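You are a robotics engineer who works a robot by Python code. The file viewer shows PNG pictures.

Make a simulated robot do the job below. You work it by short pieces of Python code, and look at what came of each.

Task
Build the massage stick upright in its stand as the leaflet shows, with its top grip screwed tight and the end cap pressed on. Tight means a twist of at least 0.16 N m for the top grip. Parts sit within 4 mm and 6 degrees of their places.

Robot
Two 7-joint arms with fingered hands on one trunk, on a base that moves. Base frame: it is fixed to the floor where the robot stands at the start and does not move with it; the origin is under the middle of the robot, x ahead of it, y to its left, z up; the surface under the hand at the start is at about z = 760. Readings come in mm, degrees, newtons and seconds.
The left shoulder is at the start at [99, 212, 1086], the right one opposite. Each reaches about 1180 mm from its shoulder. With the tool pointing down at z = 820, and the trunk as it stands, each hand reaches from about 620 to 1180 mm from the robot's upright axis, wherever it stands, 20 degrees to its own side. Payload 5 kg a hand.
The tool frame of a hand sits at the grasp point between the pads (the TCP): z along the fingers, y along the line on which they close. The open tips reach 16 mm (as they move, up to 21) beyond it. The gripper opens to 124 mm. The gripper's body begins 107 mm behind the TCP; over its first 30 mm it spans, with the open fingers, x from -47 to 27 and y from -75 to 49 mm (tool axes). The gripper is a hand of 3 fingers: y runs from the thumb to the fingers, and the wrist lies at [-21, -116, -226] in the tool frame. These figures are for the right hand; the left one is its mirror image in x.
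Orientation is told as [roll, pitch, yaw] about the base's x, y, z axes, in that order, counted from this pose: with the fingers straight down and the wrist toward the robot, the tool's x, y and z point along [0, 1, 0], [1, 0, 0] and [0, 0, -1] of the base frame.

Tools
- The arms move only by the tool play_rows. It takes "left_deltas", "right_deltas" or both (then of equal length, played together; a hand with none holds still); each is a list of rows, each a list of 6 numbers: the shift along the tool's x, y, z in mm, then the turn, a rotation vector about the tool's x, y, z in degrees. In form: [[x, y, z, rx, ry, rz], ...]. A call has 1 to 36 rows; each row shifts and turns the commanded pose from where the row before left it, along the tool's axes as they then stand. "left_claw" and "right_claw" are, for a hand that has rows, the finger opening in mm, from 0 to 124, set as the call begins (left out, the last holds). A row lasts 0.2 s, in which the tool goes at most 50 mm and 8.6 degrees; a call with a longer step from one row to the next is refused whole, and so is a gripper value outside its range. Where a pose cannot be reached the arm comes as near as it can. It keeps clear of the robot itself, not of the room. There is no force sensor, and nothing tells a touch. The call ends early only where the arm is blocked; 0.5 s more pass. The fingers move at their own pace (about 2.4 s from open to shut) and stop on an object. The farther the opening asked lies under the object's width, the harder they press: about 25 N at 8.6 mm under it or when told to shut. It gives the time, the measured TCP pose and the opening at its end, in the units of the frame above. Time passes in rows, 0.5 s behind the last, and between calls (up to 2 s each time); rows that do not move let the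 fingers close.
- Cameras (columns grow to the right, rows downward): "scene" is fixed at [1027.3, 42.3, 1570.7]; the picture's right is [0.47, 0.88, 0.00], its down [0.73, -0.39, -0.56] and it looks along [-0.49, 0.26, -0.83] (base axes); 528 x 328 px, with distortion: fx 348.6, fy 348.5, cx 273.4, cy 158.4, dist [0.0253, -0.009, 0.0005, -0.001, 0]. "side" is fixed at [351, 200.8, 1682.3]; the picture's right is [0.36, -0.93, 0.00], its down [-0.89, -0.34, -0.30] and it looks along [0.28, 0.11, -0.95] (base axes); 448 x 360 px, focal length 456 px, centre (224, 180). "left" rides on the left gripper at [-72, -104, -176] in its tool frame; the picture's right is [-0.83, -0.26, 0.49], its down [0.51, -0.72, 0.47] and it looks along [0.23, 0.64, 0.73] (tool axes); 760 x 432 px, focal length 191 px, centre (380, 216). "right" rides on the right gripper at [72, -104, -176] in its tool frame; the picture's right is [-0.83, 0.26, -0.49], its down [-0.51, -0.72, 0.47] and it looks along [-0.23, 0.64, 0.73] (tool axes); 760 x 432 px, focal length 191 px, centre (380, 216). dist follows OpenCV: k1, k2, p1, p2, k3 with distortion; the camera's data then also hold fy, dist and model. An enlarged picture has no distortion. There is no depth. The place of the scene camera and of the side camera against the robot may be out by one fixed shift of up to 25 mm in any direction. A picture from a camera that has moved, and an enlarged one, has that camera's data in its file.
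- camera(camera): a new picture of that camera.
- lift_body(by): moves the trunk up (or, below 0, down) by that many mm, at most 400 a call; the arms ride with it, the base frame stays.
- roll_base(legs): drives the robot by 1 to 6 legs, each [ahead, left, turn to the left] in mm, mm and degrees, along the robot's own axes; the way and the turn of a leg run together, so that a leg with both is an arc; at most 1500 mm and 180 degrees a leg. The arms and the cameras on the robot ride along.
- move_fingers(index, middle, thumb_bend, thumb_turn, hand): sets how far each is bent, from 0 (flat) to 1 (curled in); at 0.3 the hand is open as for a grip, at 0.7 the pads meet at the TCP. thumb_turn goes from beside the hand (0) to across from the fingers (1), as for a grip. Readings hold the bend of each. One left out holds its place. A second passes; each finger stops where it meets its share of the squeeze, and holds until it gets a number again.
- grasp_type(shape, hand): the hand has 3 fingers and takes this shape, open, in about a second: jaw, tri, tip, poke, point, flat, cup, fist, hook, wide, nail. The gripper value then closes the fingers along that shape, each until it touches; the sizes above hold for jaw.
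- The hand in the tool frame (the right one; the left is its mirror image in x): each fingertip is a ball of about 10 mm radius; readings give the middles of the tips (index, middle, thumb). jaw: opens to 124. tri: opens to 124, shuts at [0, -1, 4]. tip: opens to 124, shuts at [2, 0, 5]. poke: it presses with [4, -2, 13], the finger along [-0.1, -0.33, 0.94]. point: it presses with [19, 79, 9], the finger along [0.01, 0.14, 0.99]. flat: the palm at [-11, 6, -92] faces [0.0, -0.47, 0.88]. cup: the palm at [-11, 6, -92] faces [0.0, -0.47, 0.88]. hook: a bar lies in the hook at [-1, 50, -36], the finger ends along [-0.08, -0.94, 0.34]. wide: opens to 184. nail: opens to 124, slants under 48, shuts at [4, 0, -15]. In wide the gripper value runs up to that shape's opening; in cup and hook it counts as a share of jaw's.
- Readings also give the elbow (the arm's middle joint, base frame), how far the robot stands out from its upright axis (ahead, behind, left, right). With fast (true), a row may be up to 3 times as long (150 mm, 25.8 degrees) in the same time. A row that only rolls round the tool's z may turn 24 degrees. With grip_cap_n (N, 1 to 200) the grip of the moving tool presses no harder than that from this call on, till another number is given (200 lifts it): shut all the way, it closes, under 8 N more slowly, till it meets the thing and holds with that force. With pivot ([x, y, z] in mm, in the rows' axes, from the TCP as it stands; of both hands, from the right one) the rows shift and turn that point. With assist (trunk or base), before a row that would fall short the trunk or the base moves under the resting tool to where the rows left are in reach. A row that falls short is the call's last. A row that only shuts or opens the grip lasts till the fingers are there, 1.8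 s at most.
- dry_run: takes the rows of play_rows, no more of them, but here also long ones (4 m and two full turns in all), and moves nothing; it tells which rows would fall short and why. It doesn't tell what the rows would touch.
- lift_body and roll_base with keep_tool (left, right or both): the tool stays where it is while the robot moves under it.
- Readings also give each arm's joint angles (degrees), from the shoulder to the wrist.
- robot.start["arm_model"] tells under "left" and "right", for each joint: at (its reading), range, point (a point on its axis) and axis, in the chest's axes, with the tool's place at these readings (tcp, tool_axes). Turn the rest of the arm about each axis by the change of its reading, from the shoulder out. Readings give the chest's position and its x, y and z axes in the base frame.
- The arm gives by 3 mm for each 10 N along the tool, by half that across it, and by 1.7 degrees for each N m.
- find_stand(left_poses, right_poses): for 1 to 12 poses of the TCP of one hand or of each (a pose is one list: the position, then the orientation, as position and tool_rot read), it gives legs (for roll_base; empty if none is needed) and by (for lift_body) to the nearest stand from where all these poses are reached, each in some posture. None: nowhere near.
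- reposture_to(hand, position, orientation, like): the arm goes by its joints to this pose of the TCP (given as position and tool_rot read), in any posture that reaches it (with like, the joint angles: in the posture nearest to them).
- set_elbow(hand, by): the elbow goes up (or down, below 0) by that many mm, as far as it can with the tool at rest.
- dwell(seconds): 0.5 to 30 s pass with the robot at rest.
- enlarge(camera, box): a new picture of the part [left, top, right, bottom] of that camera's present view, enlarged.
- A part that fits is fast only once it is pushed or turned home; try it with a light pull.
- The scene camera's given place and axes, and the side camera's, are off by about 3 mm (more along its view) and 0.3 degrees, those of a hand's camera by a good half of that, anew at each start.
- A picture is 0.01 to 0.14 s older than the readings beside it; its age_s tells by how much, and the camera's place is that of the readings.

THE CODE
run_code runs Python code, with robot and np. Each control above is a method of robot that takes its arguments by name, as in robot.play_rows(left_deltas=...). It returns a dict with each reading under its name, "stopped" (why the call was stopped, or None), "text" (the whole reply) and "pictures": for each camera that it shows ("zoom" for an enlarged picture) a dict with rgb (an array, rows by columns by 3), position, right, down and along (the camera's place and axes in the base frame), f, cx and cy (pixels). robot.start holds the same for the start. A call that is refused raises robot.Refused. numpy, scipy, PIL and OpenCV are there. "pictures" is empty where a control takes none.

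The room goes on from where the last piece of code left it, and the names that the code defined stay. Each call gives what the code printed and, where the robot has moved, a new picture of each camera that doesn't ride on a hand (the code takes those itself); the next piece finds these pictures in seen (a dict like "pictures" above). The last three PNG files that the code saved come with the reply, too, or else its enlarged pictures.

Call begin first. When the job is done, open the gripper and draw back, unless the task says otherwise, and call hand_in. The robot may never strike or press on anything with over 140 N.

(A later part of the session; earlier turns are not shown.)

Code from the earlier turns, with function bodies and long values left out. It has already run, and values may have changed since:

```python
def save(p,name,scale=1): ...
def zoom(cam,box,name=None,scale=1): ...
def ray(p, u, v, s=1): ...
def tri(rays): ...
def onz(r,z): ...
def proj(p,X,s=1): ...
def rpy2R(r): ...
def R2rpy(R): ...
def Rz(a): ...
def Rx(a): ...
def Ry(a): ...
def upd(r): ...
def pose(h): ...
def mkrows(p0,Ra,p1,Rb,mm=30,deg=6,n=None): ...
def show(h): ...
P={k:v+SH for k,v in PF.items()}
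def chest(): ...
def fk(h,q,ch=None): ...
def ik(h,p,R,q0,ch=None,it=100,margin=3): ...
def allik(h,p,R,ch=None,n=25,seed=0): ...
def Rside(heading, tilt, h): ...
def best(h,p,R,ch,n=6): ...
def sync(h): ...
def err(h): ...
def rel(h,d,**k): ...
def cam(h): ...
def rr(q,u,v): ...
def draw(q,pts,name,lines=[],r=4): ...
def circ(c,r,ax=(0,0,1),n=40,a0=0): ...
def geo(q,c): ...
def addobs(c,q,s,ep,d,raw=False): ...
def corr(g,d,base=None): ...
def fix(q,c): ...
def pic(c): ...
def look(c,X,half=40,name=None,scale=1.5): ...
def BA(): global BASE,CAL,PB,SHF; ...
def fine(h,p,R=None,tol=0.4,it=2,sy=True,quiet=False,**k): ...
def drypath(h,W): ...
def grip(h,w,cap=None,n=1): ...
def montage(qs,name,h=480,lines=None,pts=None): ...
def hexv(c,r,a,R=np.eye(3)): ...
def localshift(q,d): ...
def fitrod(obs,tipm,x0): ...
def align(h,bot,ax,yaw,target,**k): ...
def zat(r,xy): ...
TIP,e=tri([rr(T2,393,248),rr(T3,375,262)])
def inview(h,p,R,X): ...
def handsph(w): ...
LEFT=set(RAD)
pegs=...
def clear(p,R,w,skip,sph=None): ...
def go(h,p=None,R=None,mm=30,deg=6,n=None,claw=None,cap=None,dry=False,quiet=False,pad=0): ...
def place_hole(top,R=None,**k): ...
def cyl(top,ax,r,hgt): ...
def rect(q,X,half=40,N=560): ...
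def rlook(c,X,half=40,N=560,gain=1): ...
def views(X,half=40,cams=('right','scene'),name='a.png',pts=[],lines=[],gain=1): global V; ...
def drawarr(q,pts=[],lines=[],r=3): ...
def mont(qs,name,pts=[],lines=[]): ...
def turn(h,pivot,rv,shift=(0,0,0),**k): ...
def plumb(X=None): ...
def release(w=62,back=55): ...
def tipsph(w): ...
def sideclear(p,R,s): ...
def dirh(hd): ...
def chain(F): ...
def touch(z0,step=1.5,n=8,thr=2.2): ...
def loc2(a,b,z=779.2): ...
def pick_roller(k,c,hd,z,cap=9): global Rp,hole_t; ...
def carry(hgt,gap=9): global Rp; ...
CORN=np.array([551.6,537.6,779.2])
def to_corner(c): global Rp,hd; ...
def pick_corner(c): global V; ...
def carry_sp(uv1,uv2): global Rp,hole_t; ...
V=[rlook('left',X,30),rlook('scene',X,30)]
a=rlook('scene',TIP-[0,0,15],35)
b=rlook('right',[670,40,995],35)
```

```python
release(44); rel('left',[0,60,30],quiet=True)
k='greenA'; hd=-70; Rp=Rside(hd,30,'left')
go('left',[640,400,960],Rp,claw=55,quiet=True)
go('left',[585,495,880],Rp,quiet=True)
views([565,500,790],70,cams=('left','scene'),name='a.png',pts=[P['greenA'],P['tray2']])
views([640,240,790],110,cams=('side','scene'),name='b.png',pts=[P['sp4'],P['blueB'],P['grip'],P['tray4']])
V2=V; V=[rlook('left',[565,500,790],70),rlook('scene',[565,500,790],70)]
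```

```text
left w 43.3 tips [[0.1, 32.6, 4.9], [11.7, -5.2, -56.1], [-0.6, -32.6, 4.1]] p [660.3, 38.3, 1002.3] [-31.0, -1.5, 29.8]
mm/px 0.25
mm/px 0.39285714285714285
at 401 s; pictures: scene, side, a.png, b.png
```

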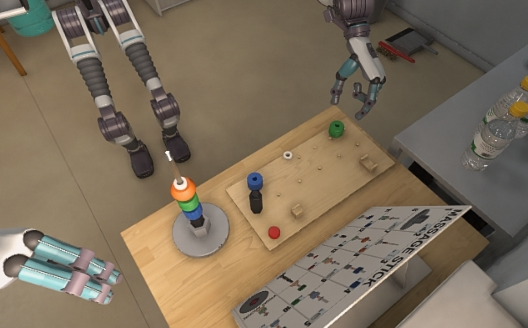

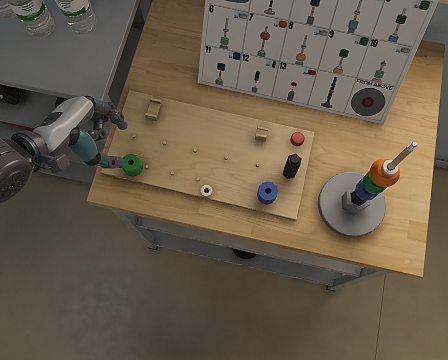

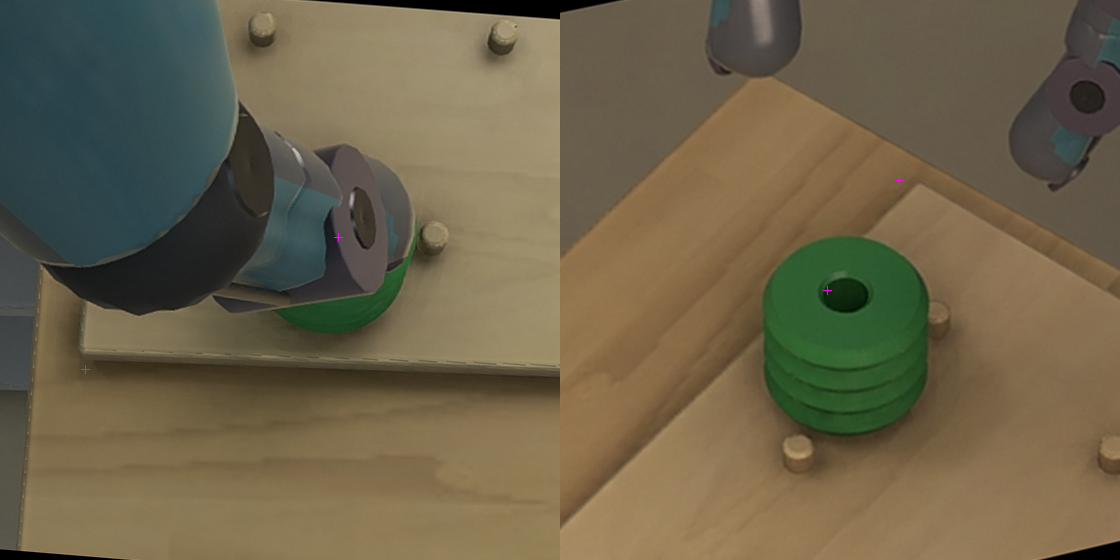

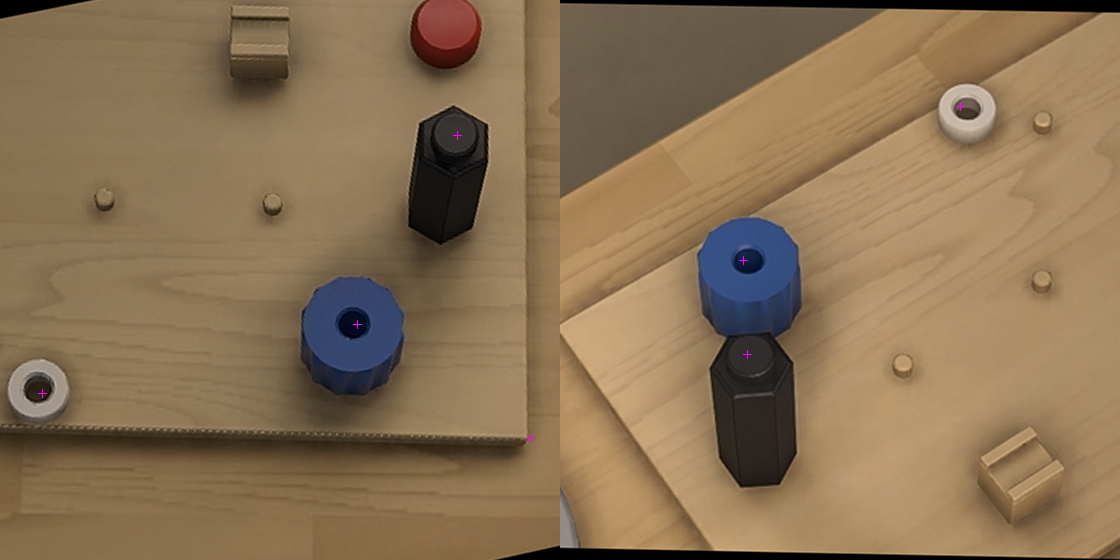

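```python
new={'greenA':onz(rr(V[1],846-560,292),804),'tray2':onz(rr(V[1],918-560,184),769.1),'blueB':(onz(rr(V2[0],353,323),804)+onz(rr(V2[1],748-560,259),804))/2,'tray4':onz(rr(V2[0],527,438),769.1),'sp4':(onz(rr(V2[0],38,388),779.2)+onz(rr(V2[1],967-560,108),779.2))/2}
A_=np.array([P[k][:2] for k in new]);B_=np.array([v[:2] for v in new.values()]); ca,cb=A_.mean(0),B_.mean(0)
U,_,Vt=np.linalg.svd((B_-cb).T@(A_-ca)); Q=U@Vt; print(np.degrees(np.arctan2(Q[1,0],Q[0,0])),cb-ca,(B_-((A_-ca)@Q.T+cb)))
def mv(x): return np.r_[Q@(x[:2]-ca)+cb,x[2]]
for k in ['greenA','blueB','sp4','grip','cap','tray1','tray2','tray3','tray4']: P[k]=mv(P[k]); print(k,P[k])
pegs=[mv(g) for g in pegs]; CORN=mv(CORN)
k='greenA'; G=np.r_[P[k][:2],799]-3.0*dirh(hd); print(clear(G,Rp,55,k,tipsph(55)))
fine('left',G+[0,0,30],Rp,mm=15,it=1)
views(P[k],40,cams=('left','scene'),pts=[P[k]])
```

```text
-0.6356620217574864 [2.02 2.17] [[ 0.05  0.62]
 [-0.11  0.13]
 [-0.18  0.07]
 [ 0.11 -0.63]
 [ 0.13 -0.18]]
greenA [577.26 489.42 803.96]
blueB [622.92 208.76 803.88]
sp4 [584.58 327.48 779.2 ]
grip [685.74 181.37 854.5 ]
cap [762.01 189.71 784.63]
tray1 [739.4  575.29 769.08]
tray2 [543.03 549.98 769.09]
tray3 [792.9  161.1  769.16]
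tray4 [597.14 135.43 769.09]
(np.float64(26.7), 'peg')
left at [574.7 492.4 828.8] [-30.1, 0.1, 19.8] w 51.9 off [-1.54  0.16 -0.2 ] q [ 73  79 -38 101  77 -45  49]
mm/px 0.14285714285714285
at 402 s; pictures: scene, side, a.png
```

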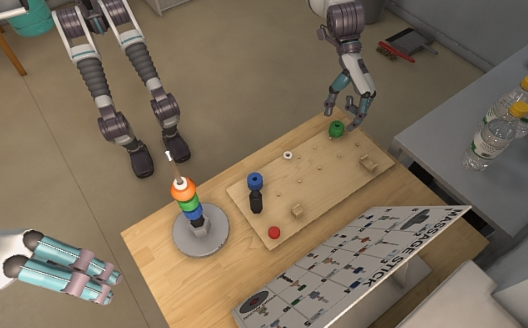

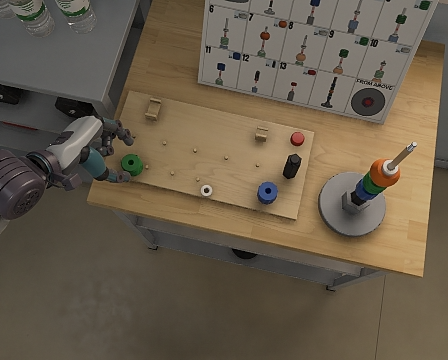

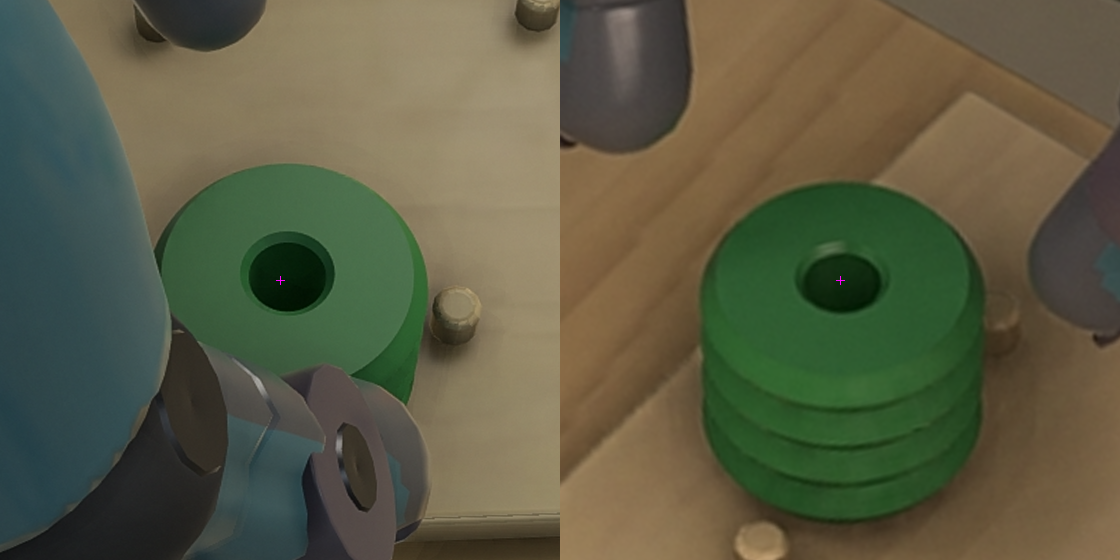

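```python
c=loc2((287,273),(842,277),804)
pick_roller('greenA',c,hd,799)
carry(35)
```

```text
[array([578.45, 488.52, 804.  ]), array([577.09, 489.99, 804.  ])]
left at [578.4 491.1 799.6] [-29.9, 0.1, 19.7] w 51.9 off [ 1.66 -0.97  0.6 ] q [ 73  78 -41 100  76 -42  49]
left w 35.4 tips [[-1.2, 25.5, 4.9], [12.3, -5.2, -66.7], [0.0, -28.2, 3.2]] p [578.1, 490.9, 799.5] [-29.9, 0.1, 19.7]
left at [577.0, 492.0, 823.4] [-29.9, 0.1, 19.7] w 35.4 err [-1.1  1.1 -1.1] [0. 0. 0.] q [ 74  79 -40 101  77 -45  50]
[[-1.2, 25.5, 4.9], [11.9, -1.9, -71.4], [0.0, -28.2, 3.2]]
left at [ 669.7   42.8 1136.2] [-30.0, 0.3, 30.0] w 35.4 off [-0.59  1.45 -0.2 ] q [120  28 -51  98  48 -99  91]
mm/px 0.14285714285714285
at 415 s; pictures: scene, side, b.png, a.png
```

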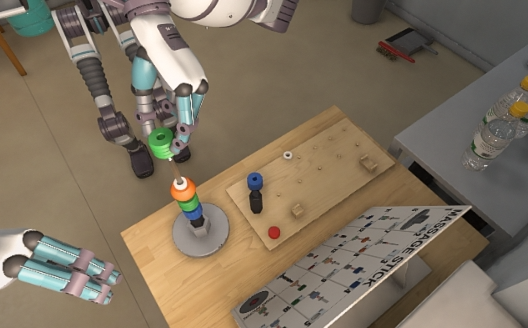

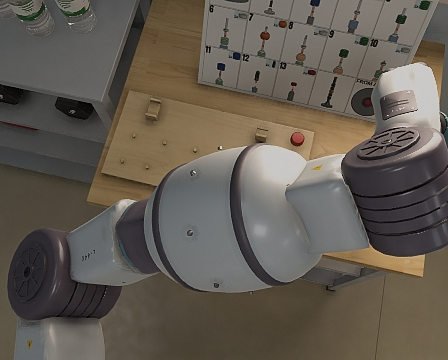

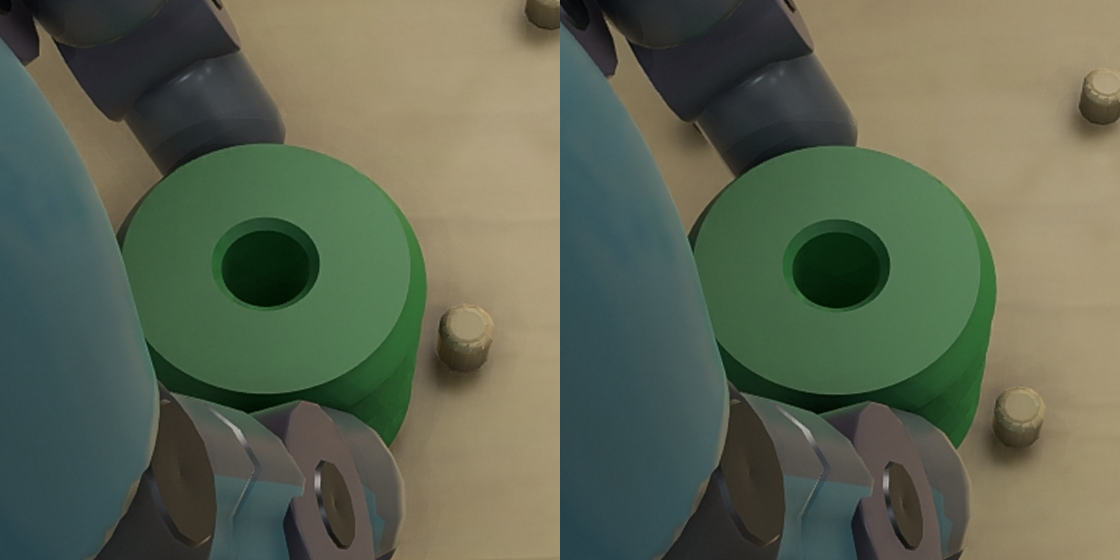

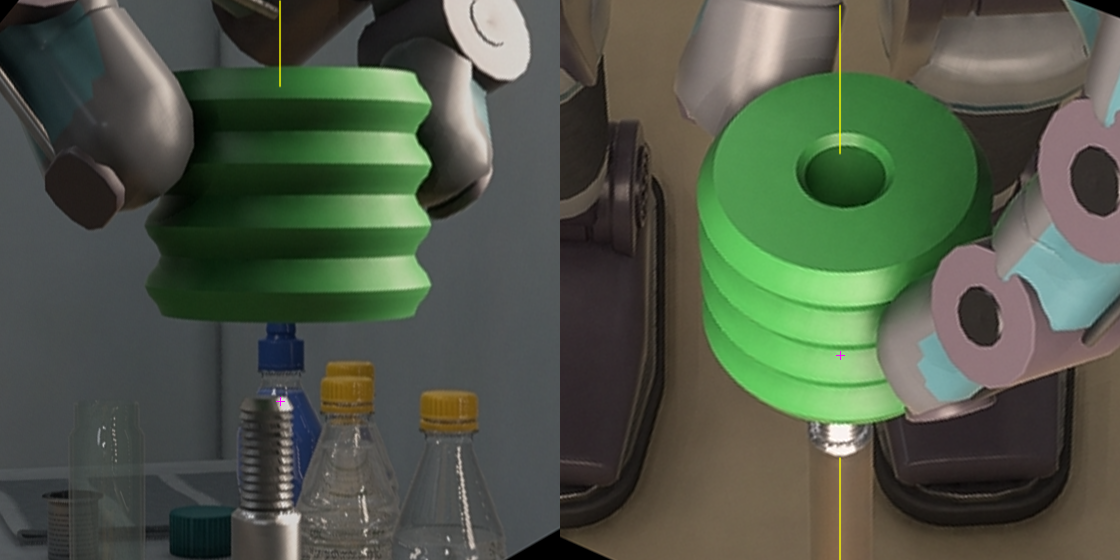

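```python
sync('left'); rel('left',[-3.1,-0.5,-8],mm=3)
views(TIP+[0,0,12],40,pts=[TIP],lines=plumb())
```

```text
left at [667.8, 40.2, 1128.2] [-30.0, 0.3, 30.0] w 35.4 err [ 1.2 -2.1  0. ] [0. 0. 0.] q [119  28 -51  99  48 -99  91]
mm/px 0.14285714285714285
at 416 s; pictures: scene, side, a.png
```

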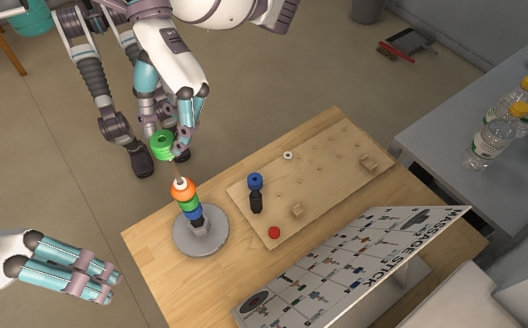

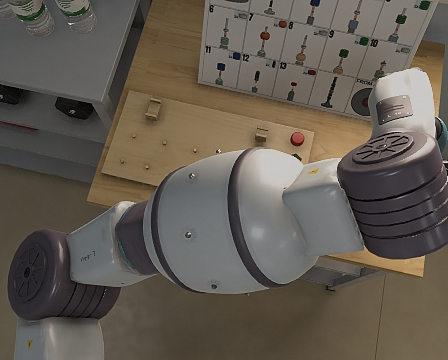

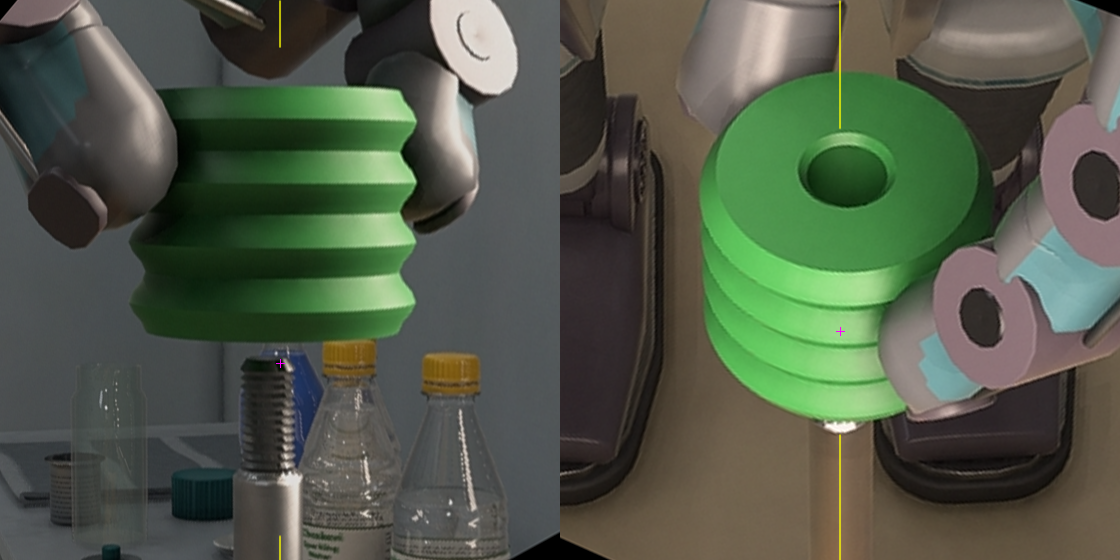

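```python
rel('left',[-0.8,-0.8,-1],mm=3,quiet=True); rel('left',[0,0,-14],mm=3); a=rlook('right',TIP,40); a2=rlook('scene',TIP,40)
mont([a,a2],'a.png',[TIP])
```

```text
left at [664.5, 40.2, 1113.2] [-30.0, 0.3, 30.0] w 35.4 err [-1.3 -1.3  0. ] [0. 0. 0.] q [118  29 -51 100  47 -98  92]
at 417 s; pictures: scene, side, a.png
```

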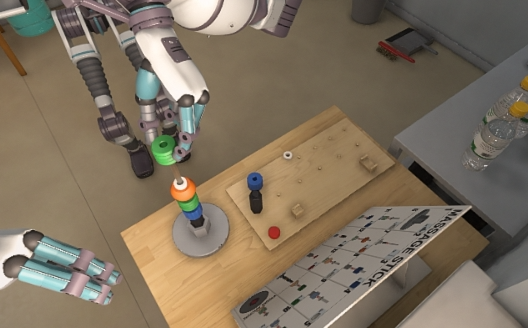

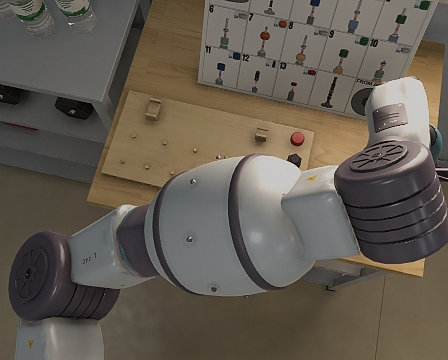

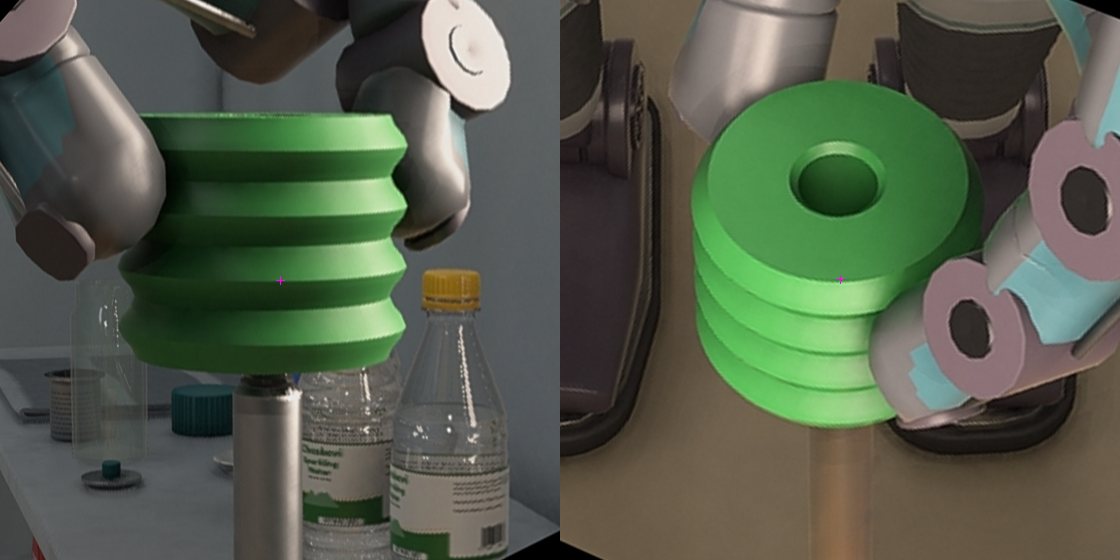

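```python
rel('left',[0.5,0.3,-4],mm=3,quiet=True); rel('left',[0,0,-35],mm=3.5,quiet=True); rel('left',[0,0,-44],mm=7)
a=rlook('right',[670,40,1020],42)
release(58); rel('left',[0,60,20],quiet=True)
b=rlook('right',[670,40,1020],42); mont([a,b],'b.png',[[670,40,1036]])
k='sp4'; hd=7.5; Rp=Rside(hd,25,'left'); G=np.r_[P[k][:2],787.5]-2.7*dirh(hd)
go('left',[610,280,990],Rside(-35,28,'left'),claw=32,quiet=True)
drypath('left',[(G+[0,0,80],Rp),(G,Rp),(G+215*dirh(97.5),Rp)])
```

```text
left at [665.8, 41.7, 1029.6] [-30.0, 0.2, 30.0] w 35.2 err [-0.5 -0.1 -0.6] [ 0.05 -0.09 -0.  ] q [111  31 -54 104  43 -94  94]
left w 57.7 tips [[0.3, 39.1, 5.0], [12.6, -4.0, -57.2], [0.4, -40.2, 4.5]] p [666.0, 41.7, 1029.7] [-30.1, 0.3, 30.0]
5 every row is in reach
left fingertips at the last pose, as now bent (base frame): [[553.0, 568.0, 786.0], [518.0, 533.0, 837.0], [558.0, 515.0, 788.0]]
at 429 s; pictures: scene, side, b.png
```

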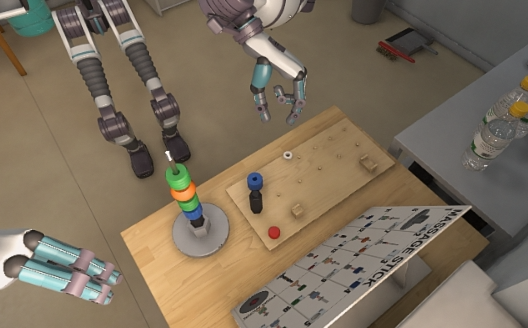

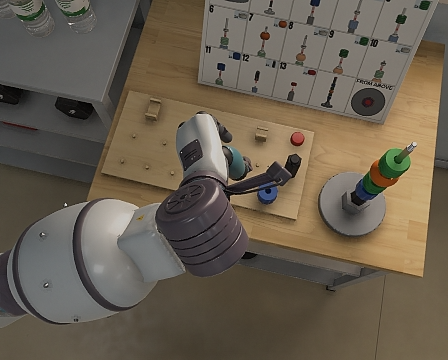

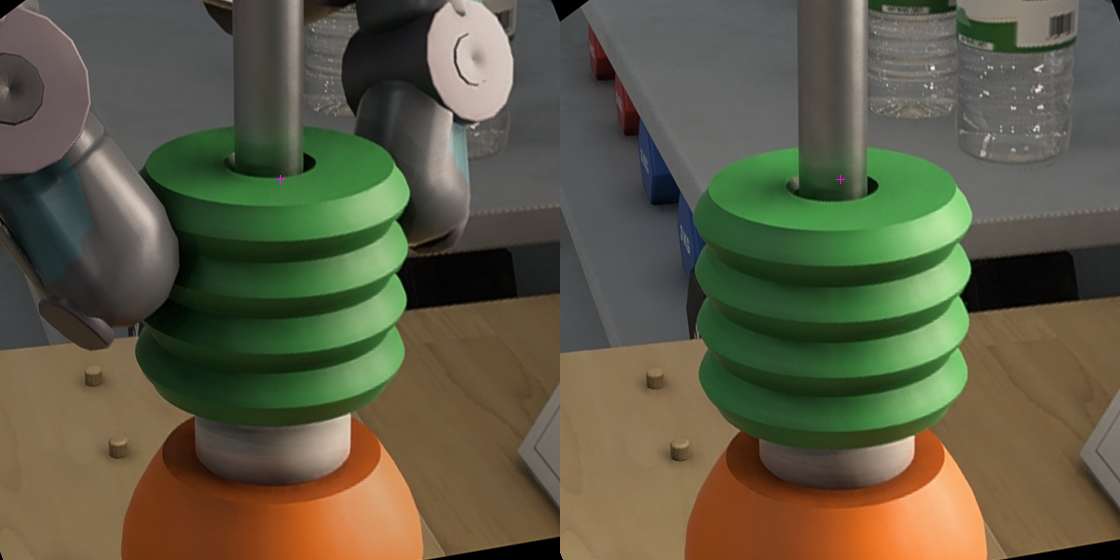

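```python
go('left',G+[0,0,80],Rp,quiet=True)
fine('left',G+[0,0,14],Rp,mm=15,it=1)
fine('left',G,Rp,mm=4,it=1)
grip('left',17,cap=3,n=3)
sync('left'); d=CORN+[1.5,0,0]-P[k]; d[2]=0; rel('left',d*0.28,mm=4)
views(P[k]+d*0.28,40,cams=('left','scene'),name='a.png',pts=[P[k]+d*0.28])
```

```text
left at [581.6 326.8 802.1] [-24.8, 0.1, 97.6] w 33.5 off [-0.31 -0.33  0.6 ] q [ 118   50  -91  109   47 -111  160]
left at [582.8 326.8 787.3] [-25.0, -0.3, 97.2] w 33.4 off [ 0.89 -0.33 -0.2 ] q [ 117   50  -91  109   46 -110  160]
left w 18.7 tips [[-1.8, 16.7, 4.6], [13.2, -4.9, -63.6], [0.3, -20.5, 3.0]] p [582.2, 327.8, 788.2] [-25.1, -0.4, 97.2]
left at [574.1, 386.9, 789.5] [-25.1, -0.4, 97.2] w 16.9 err [-0.46 -0.43  1.3 ] [0. 0. 0.] q [ 118   56  -92  110   45 -106  156]
mm/px 0.14285714285714285
at 439 s; pictures: scene, side, a.png
```

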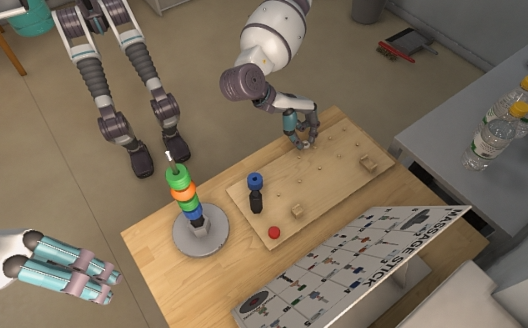

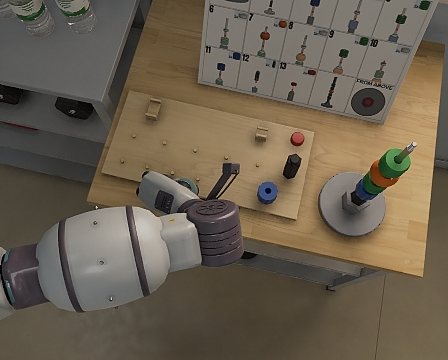

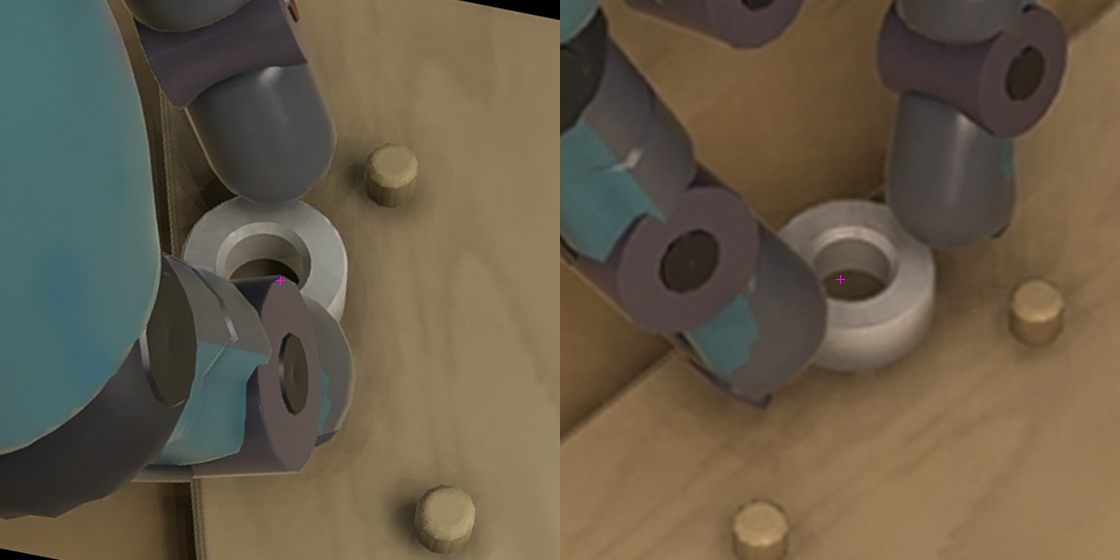

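```python
c=loc2((264,264),(853,263)); d=CORN-c; d[2]=0
rel('left',d*0.68+[0.7,0,-0.5],mm=4)
views(c+d*0.68,40,cams=('left','scene'),name='a.png',pts=[c+d*0.68])
```

```text
[array([574.58, 389.54, 779.2 ]), array([575.66, 390.32, 779.2 ])]
left at [562.3, 489.8, 787.4] [-25.1, -0.3, 97.1] w 16.4 err [ 0.17  0.35 -0.3 ] [-0.1  -0.01 -0.1 ] q [118  66 -92 109  43 -98 149]
mm/px 0.14285714285714285
at 445 s; pictures: scene, side, a.png
```

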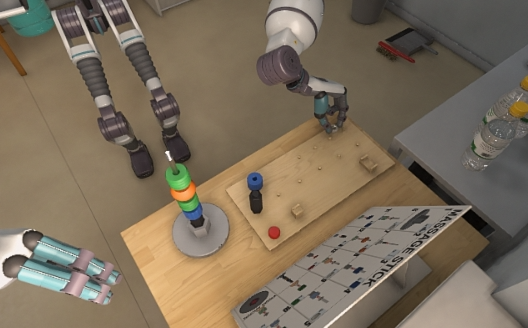

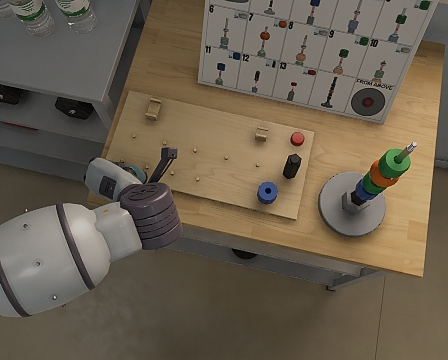

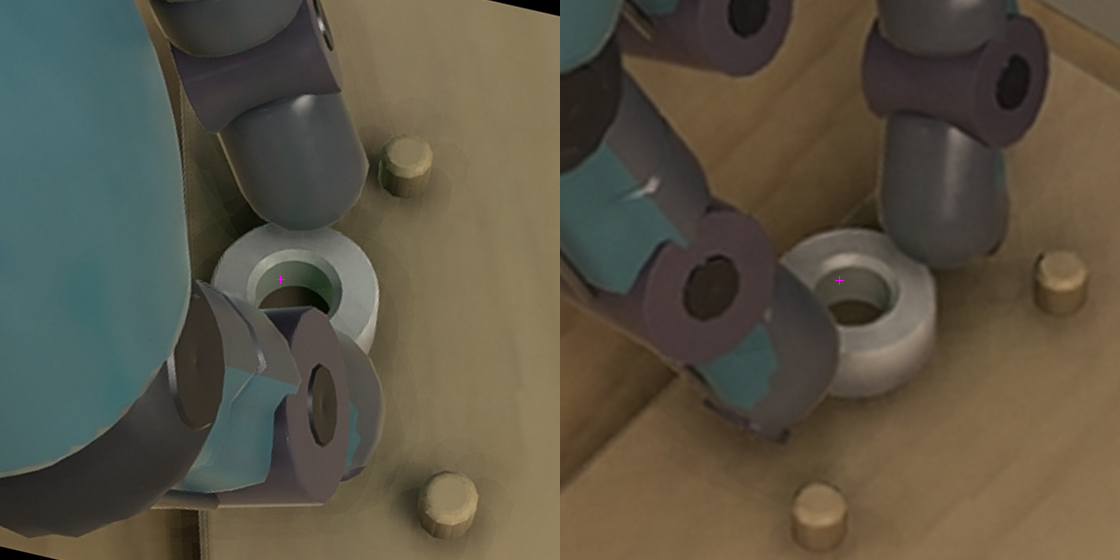

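```python
CORN=np.array([554.5,541.1,779.2])
to_corner(loc2((295,293),(853,290)))
```

```text
[array([564.25, 490.08, 779.2 ]), array([564.62, 492.11, 779.2 ])]
left at [552.0, 540.0, 788.4] [-25.1, -0.3, 97.2] w 16.4 err [-0.2   0.55  0.7 ] [-0.1  -0.01  0.  ] q [117  71 -91 109  42 -95 145]
left w 36.4 tips [[-2.1, 25.8, 4.8], [13.2, -5.3, -56.9], [0.3, -29.9, 4.0]] p [552.4, 539.6, 787.9] [-25.1, -0.2, 97.2]
left at [549.2 541.7 798.2] [-29.8, 0.0, 52.9] w 34.1 off [-3.14 -1.02  1.2 ] q [113  85 -89 111  43 -51 108]
mm/px 0.125
at 454 s; pictures: scene, side, a.png
```

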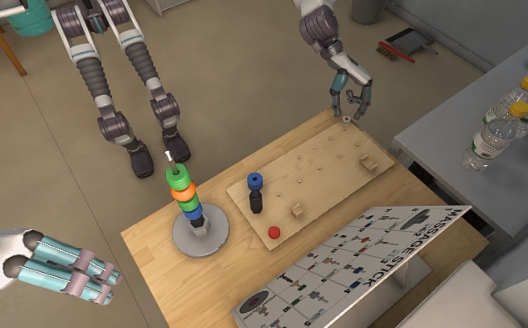

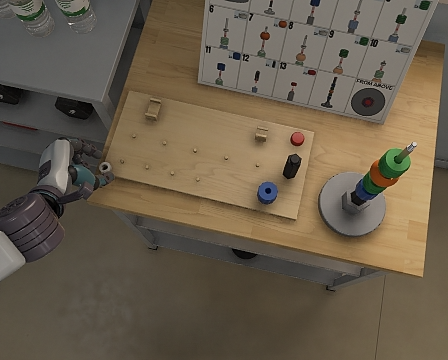

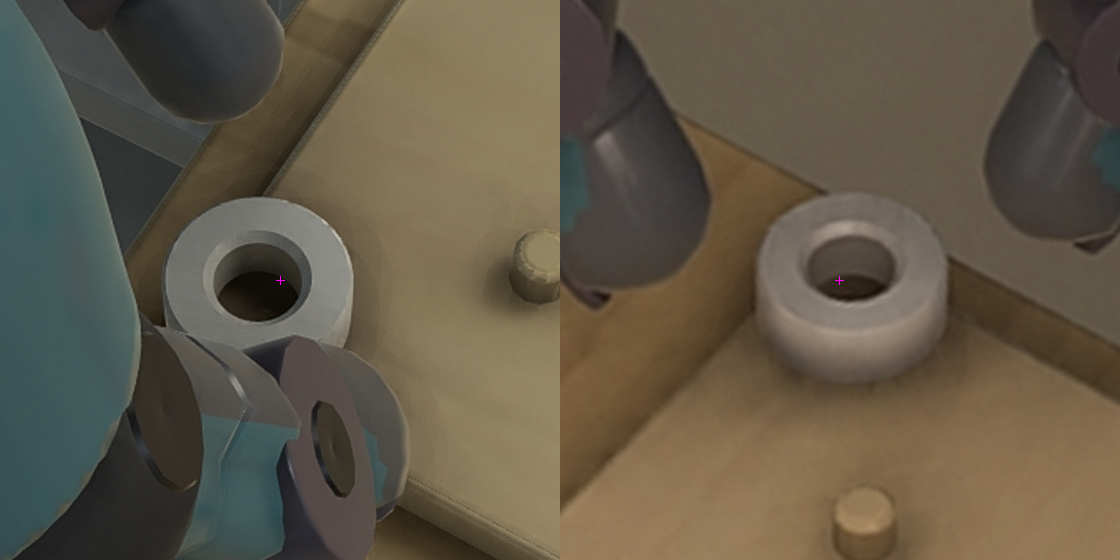

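```python
c=loc2((258,279),(853,261)); pick_corner(c)
```

```text
[array([552.92, 543.36, 779.2 ]), array([553.47, 544.52, 779.2 ])]
left at [552.  546.1 782.1] [-30.0, 0.6, 53.1] w 34.1 off [1.12 0.42 0.6 ] q [111  85 -90 110  42 -49 109]
left w 20.5 tips [[-3.1, 18.2, 4.9], [12.1, -4.4, -67.7], [0.2, -21.1, 2.7]] p [551.9, 546.3, 782.3] [-29.9, 0.5, 52.9]
left at [550.9, 545.9, 791.9] [-29.9, 0.4, 53.1] w 20.7 err [-1.  -0.4 -0.4] [ 0.08 -0.06  0.2 ] q [112  85 -89 110  44 -50 108]
[[-3.1, 18.2, 4.9], [11.9, -4.0, -70.7], [0.1, -19.8, 3.3]]
at 459 s; pictures: scene, side, a.png
```

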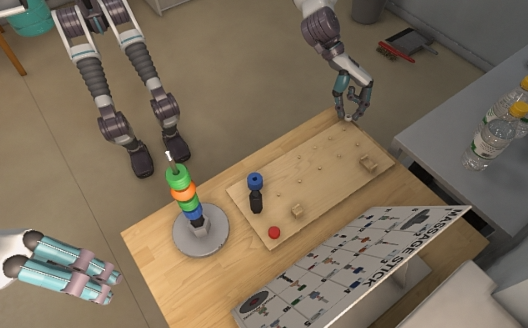

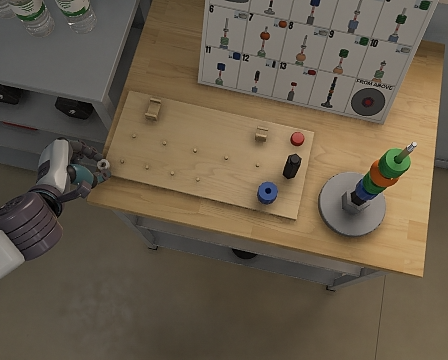

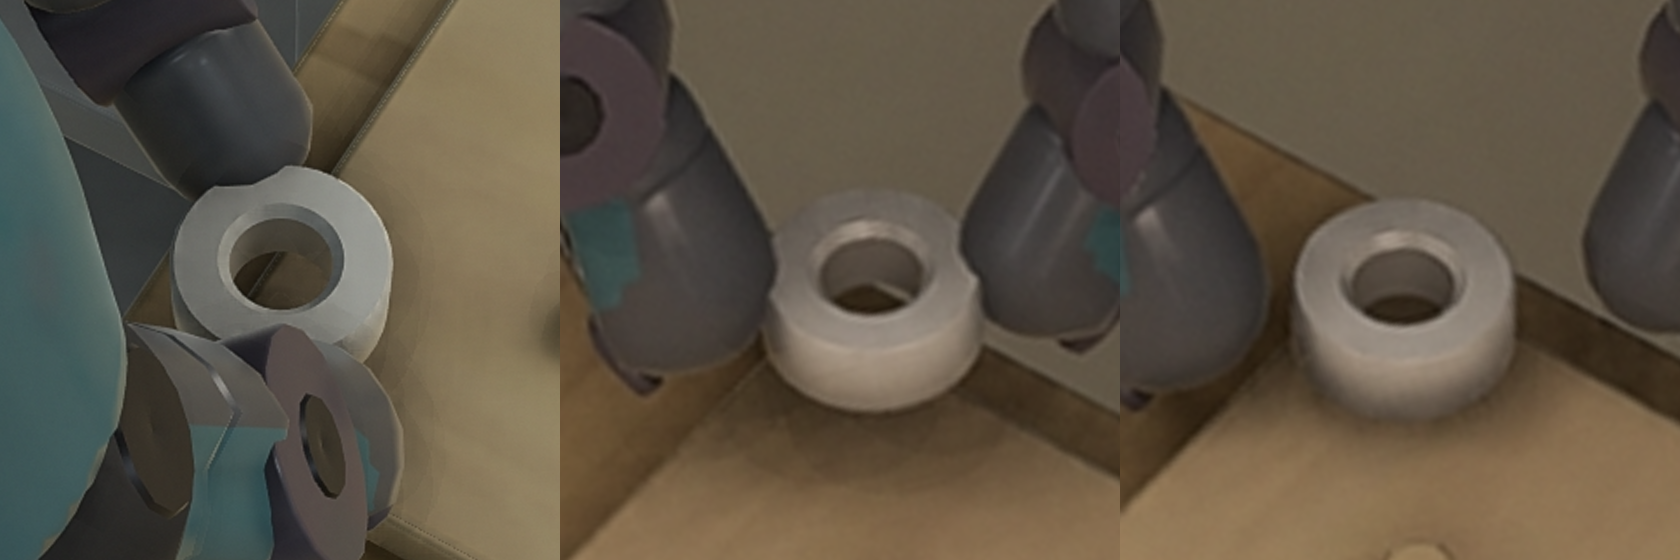

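```python
R=Rside(-60,30,'left')
t=robot.dry_run(left_deltas=sum([mkrows(a[0],a[1],b[0],b[1],150,25) for a,b in zip([pose('left'),([640,420,930],R),([660,200,1125],R),([668,42,1120],R)],[([640,420,930],R),([660,200,1125],R),([668,42,1120],R),([668,42,1040],R)])],[]))['text']; print(t)
if 'short' not in t:
    carry_sp((281,258),(872,264)); LEFT.discard('sp4')
```

```text
every row is in reach
left fingertips at the last pose, as now bent (base frame): [[687.0, 47.0, 1037.0], [642.0, 80.0, 1095.0], [652.0, 31.0, 1037.0]]
[555.08 545.88 789.81] [0.91, 0.91] [-1.87  2.51  3.47]
left at [ 664.3   40.9 1116.1] [-30.1, -0.1, 30.1] w 21.5 off [-2.1  -0.42 -0.87] q [137  36 -76 100  62 -84 102]
mm/px 0.125
at 469 s; pictures: scene, side, a.png
```

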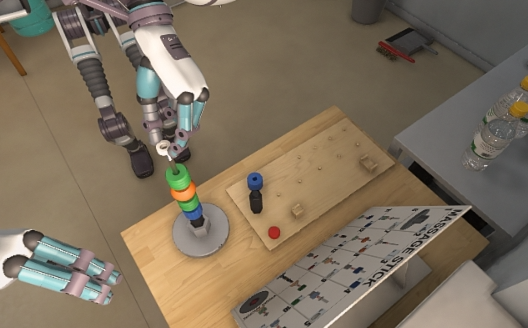

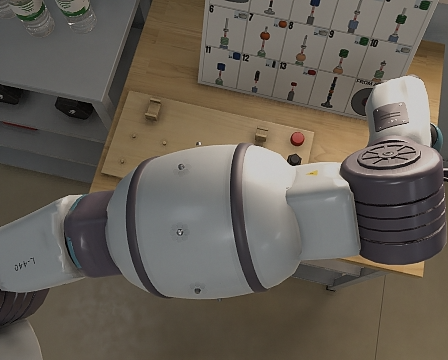

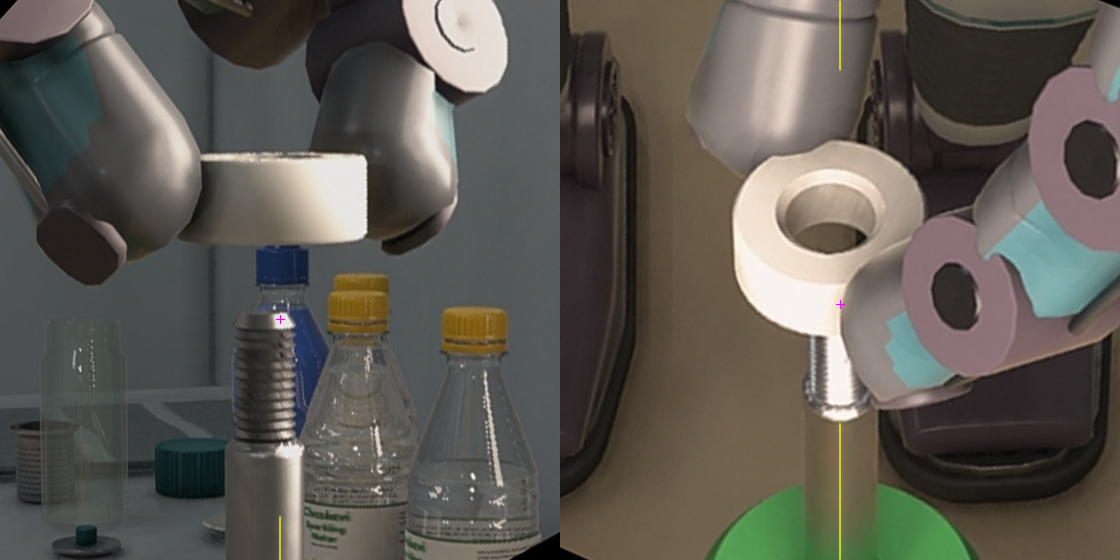

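```python
sync('left'); rel('left',[-0.8,1.4,-6],mm=3,quiet=True); rel('left',[0,0,-11],mm=2.5)
views(TIP,30,pts=[TIP])
```

```text
left at [664.2, 42.8, 1099.9] [-30.1, -0.1, 30.1] w 21.5 err [0.7 0.5 0.8] [0. 0. 0.] q [136  37 -76 101  60 -84 103]
mm/px 0.10714285714285714
at 471 s; pictures: scene, side, a.png
```

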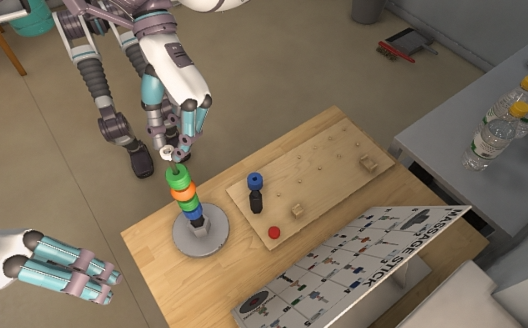

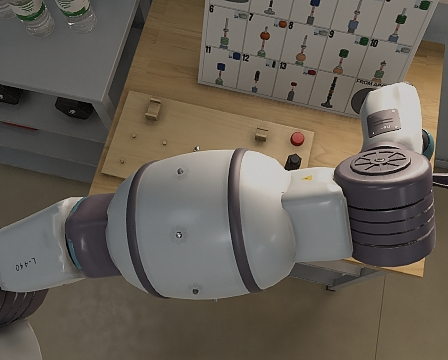

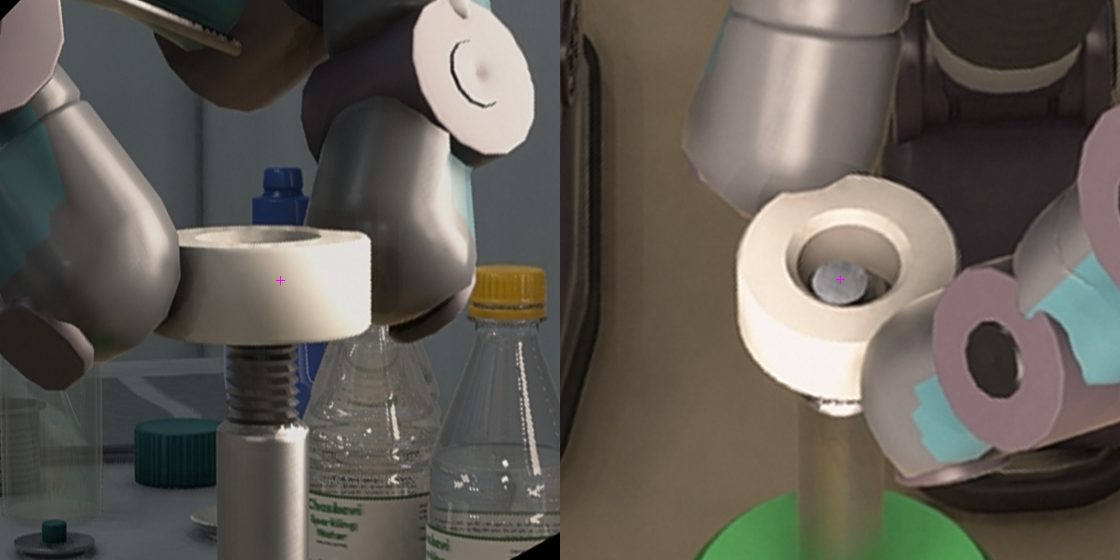

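```python
rel('left',[0.3,-0.8,-5],mm=3,quiet=True); rel('left',[0,0,-22],mm=2.5,quiet=True); rel('left',[0,0,-27],mm=4)
a=rlook('right',[670,40,1060],45)
release(44); rel('left',[0,60,10],quiet=True)
b=rlook('right',[670,40,1060],45); mont([a,b],'b.png',[[670,40,1045]])
k='blueB'; print([(hd,)+clear(np.r_[P[k][:2],797]-3*dirh(hd),Rside(hd,30,'left'),55,k,tipsph(55)) for hd in range(-80,-30,10)])
hd=-55; Rp=Rside(hd,30,'left'); G=np.r_[P[k][:2],797]-3.0*dirh(hd)
go('left',G+[0,0,130],Rp,claw=55,quiet=True)
fine('left',G+[0,0,32],Rp,mm=15,it=1)
views(P[k],40,cams=('left','scene'),pts=[P[k]])
```

```text
left at [665.0, 43.0, 1046.5] [-30.0, -0.1, 30.0] w 20.0 err [1.2 1.5 1.4] [ 0.09  0.05 -0.1 ] q [131  38 -78 104  56 -82 105]
left w 42.8 tips [[-1.5, 32.3, 5.2], [11.6, -5.4, -58.1], [-0.3, -33.8, 4.5]] p [665.1, 43.0, 1046.2] [-30.0, -0.1, 30.0]
[(-80, np.float64(15.5), 'grip'), (-70, np.float64(23.7), 'grip'), (-60, np.float64(22.6), 'peg'), (-50, np.float64(22.7), 'peg'), (-40, np.float64(24.8), 'peg')]
left at [620.9 209.8 829.9] [-29.9, 0.1, 35.1] w 52.0 off [-0.3  -1.42  0.9 ] q [114  58 -84 115  41 -67 111]
mm/px 0.14285714285714285
at 484 s; pictures: scene, side, b.png, a.png
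```

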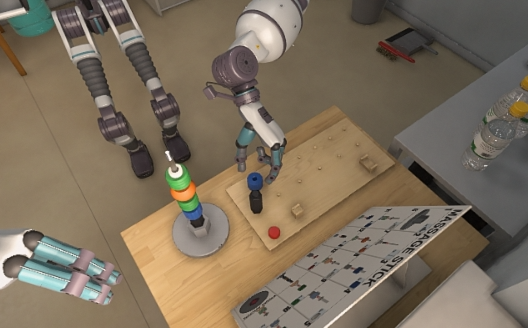

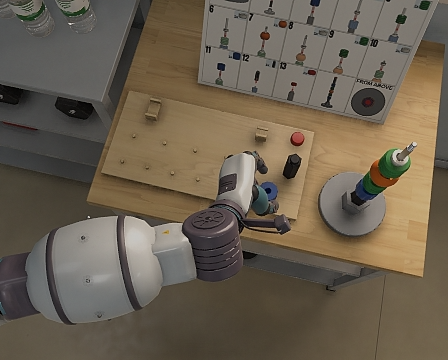

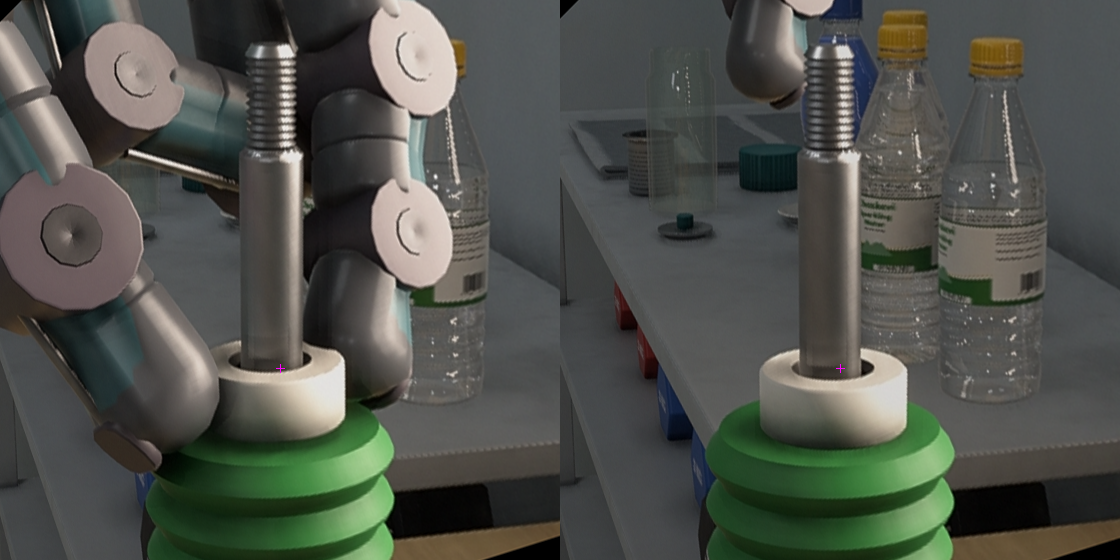

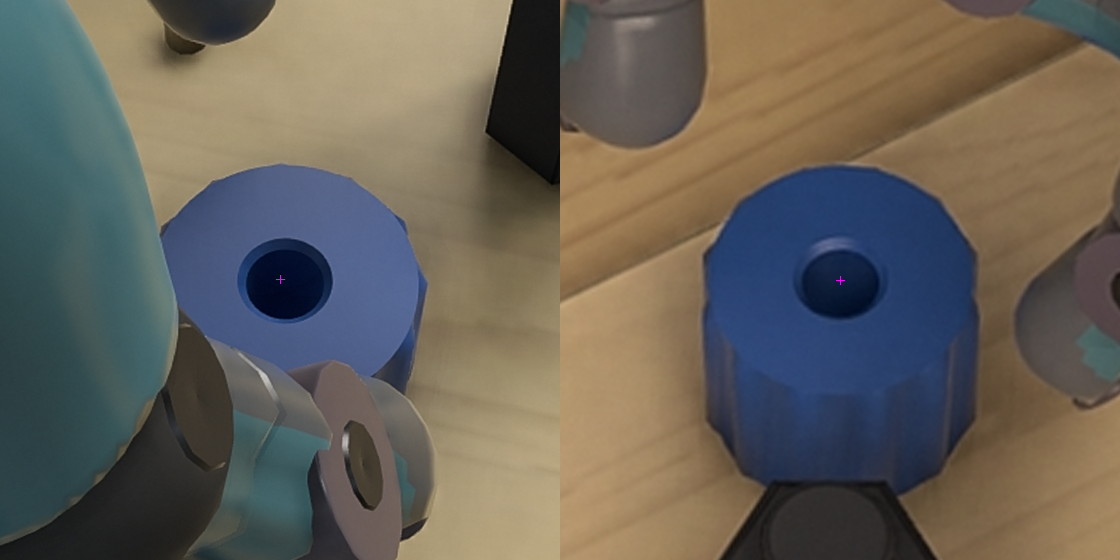

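```python
c=loc2((285,281),(840,279),804)
pick_roller('blueB',c,hd,797)
rel('left',[0,15,50],mm=15,quiet=True)
carry(35)
```

```text
[array([622.98, 208.02, 804.  ]), array([622.83, 208.8 , 804.  ])]
left at [621.4 212.7 796.5] [-29.9, 0.1, 35.2] w 52.0 off [ 0.22  1.83 -0.5 ] q [112  58 -85 114  38 -65 113]
left w 36.3 tips [[-0.9, 25.8, 4.9], [12.1, -4.3, -69.8], [-0.1, -29.6, 2.4]] p [621.5, 212.6, 796.2] [-29.8, 0.1, 35.1]
left at [621.6, 211.9, 820.3] [-29.8, 0.1, 35.1] w 36.3 err [ 0.1 -0.7 -0.9] [0. 0. 0.] q [114  58 -84 115  40 -66 111]
[[-0.9, 25.8, 4.9], [11.5, -3.1, -70.8], [-0.1, -29.6, 2.4]]
left at [ 669.1   44.2 1134.3] [-29.9, -0.1, 29.9] w 36.1 off [-0.15  0.24  1.21] q [136  36 -76  98  62 -84 101]
mm/px 0.14285714285714285
at 496 s; pictures: scene, side, b.png, a.png
```

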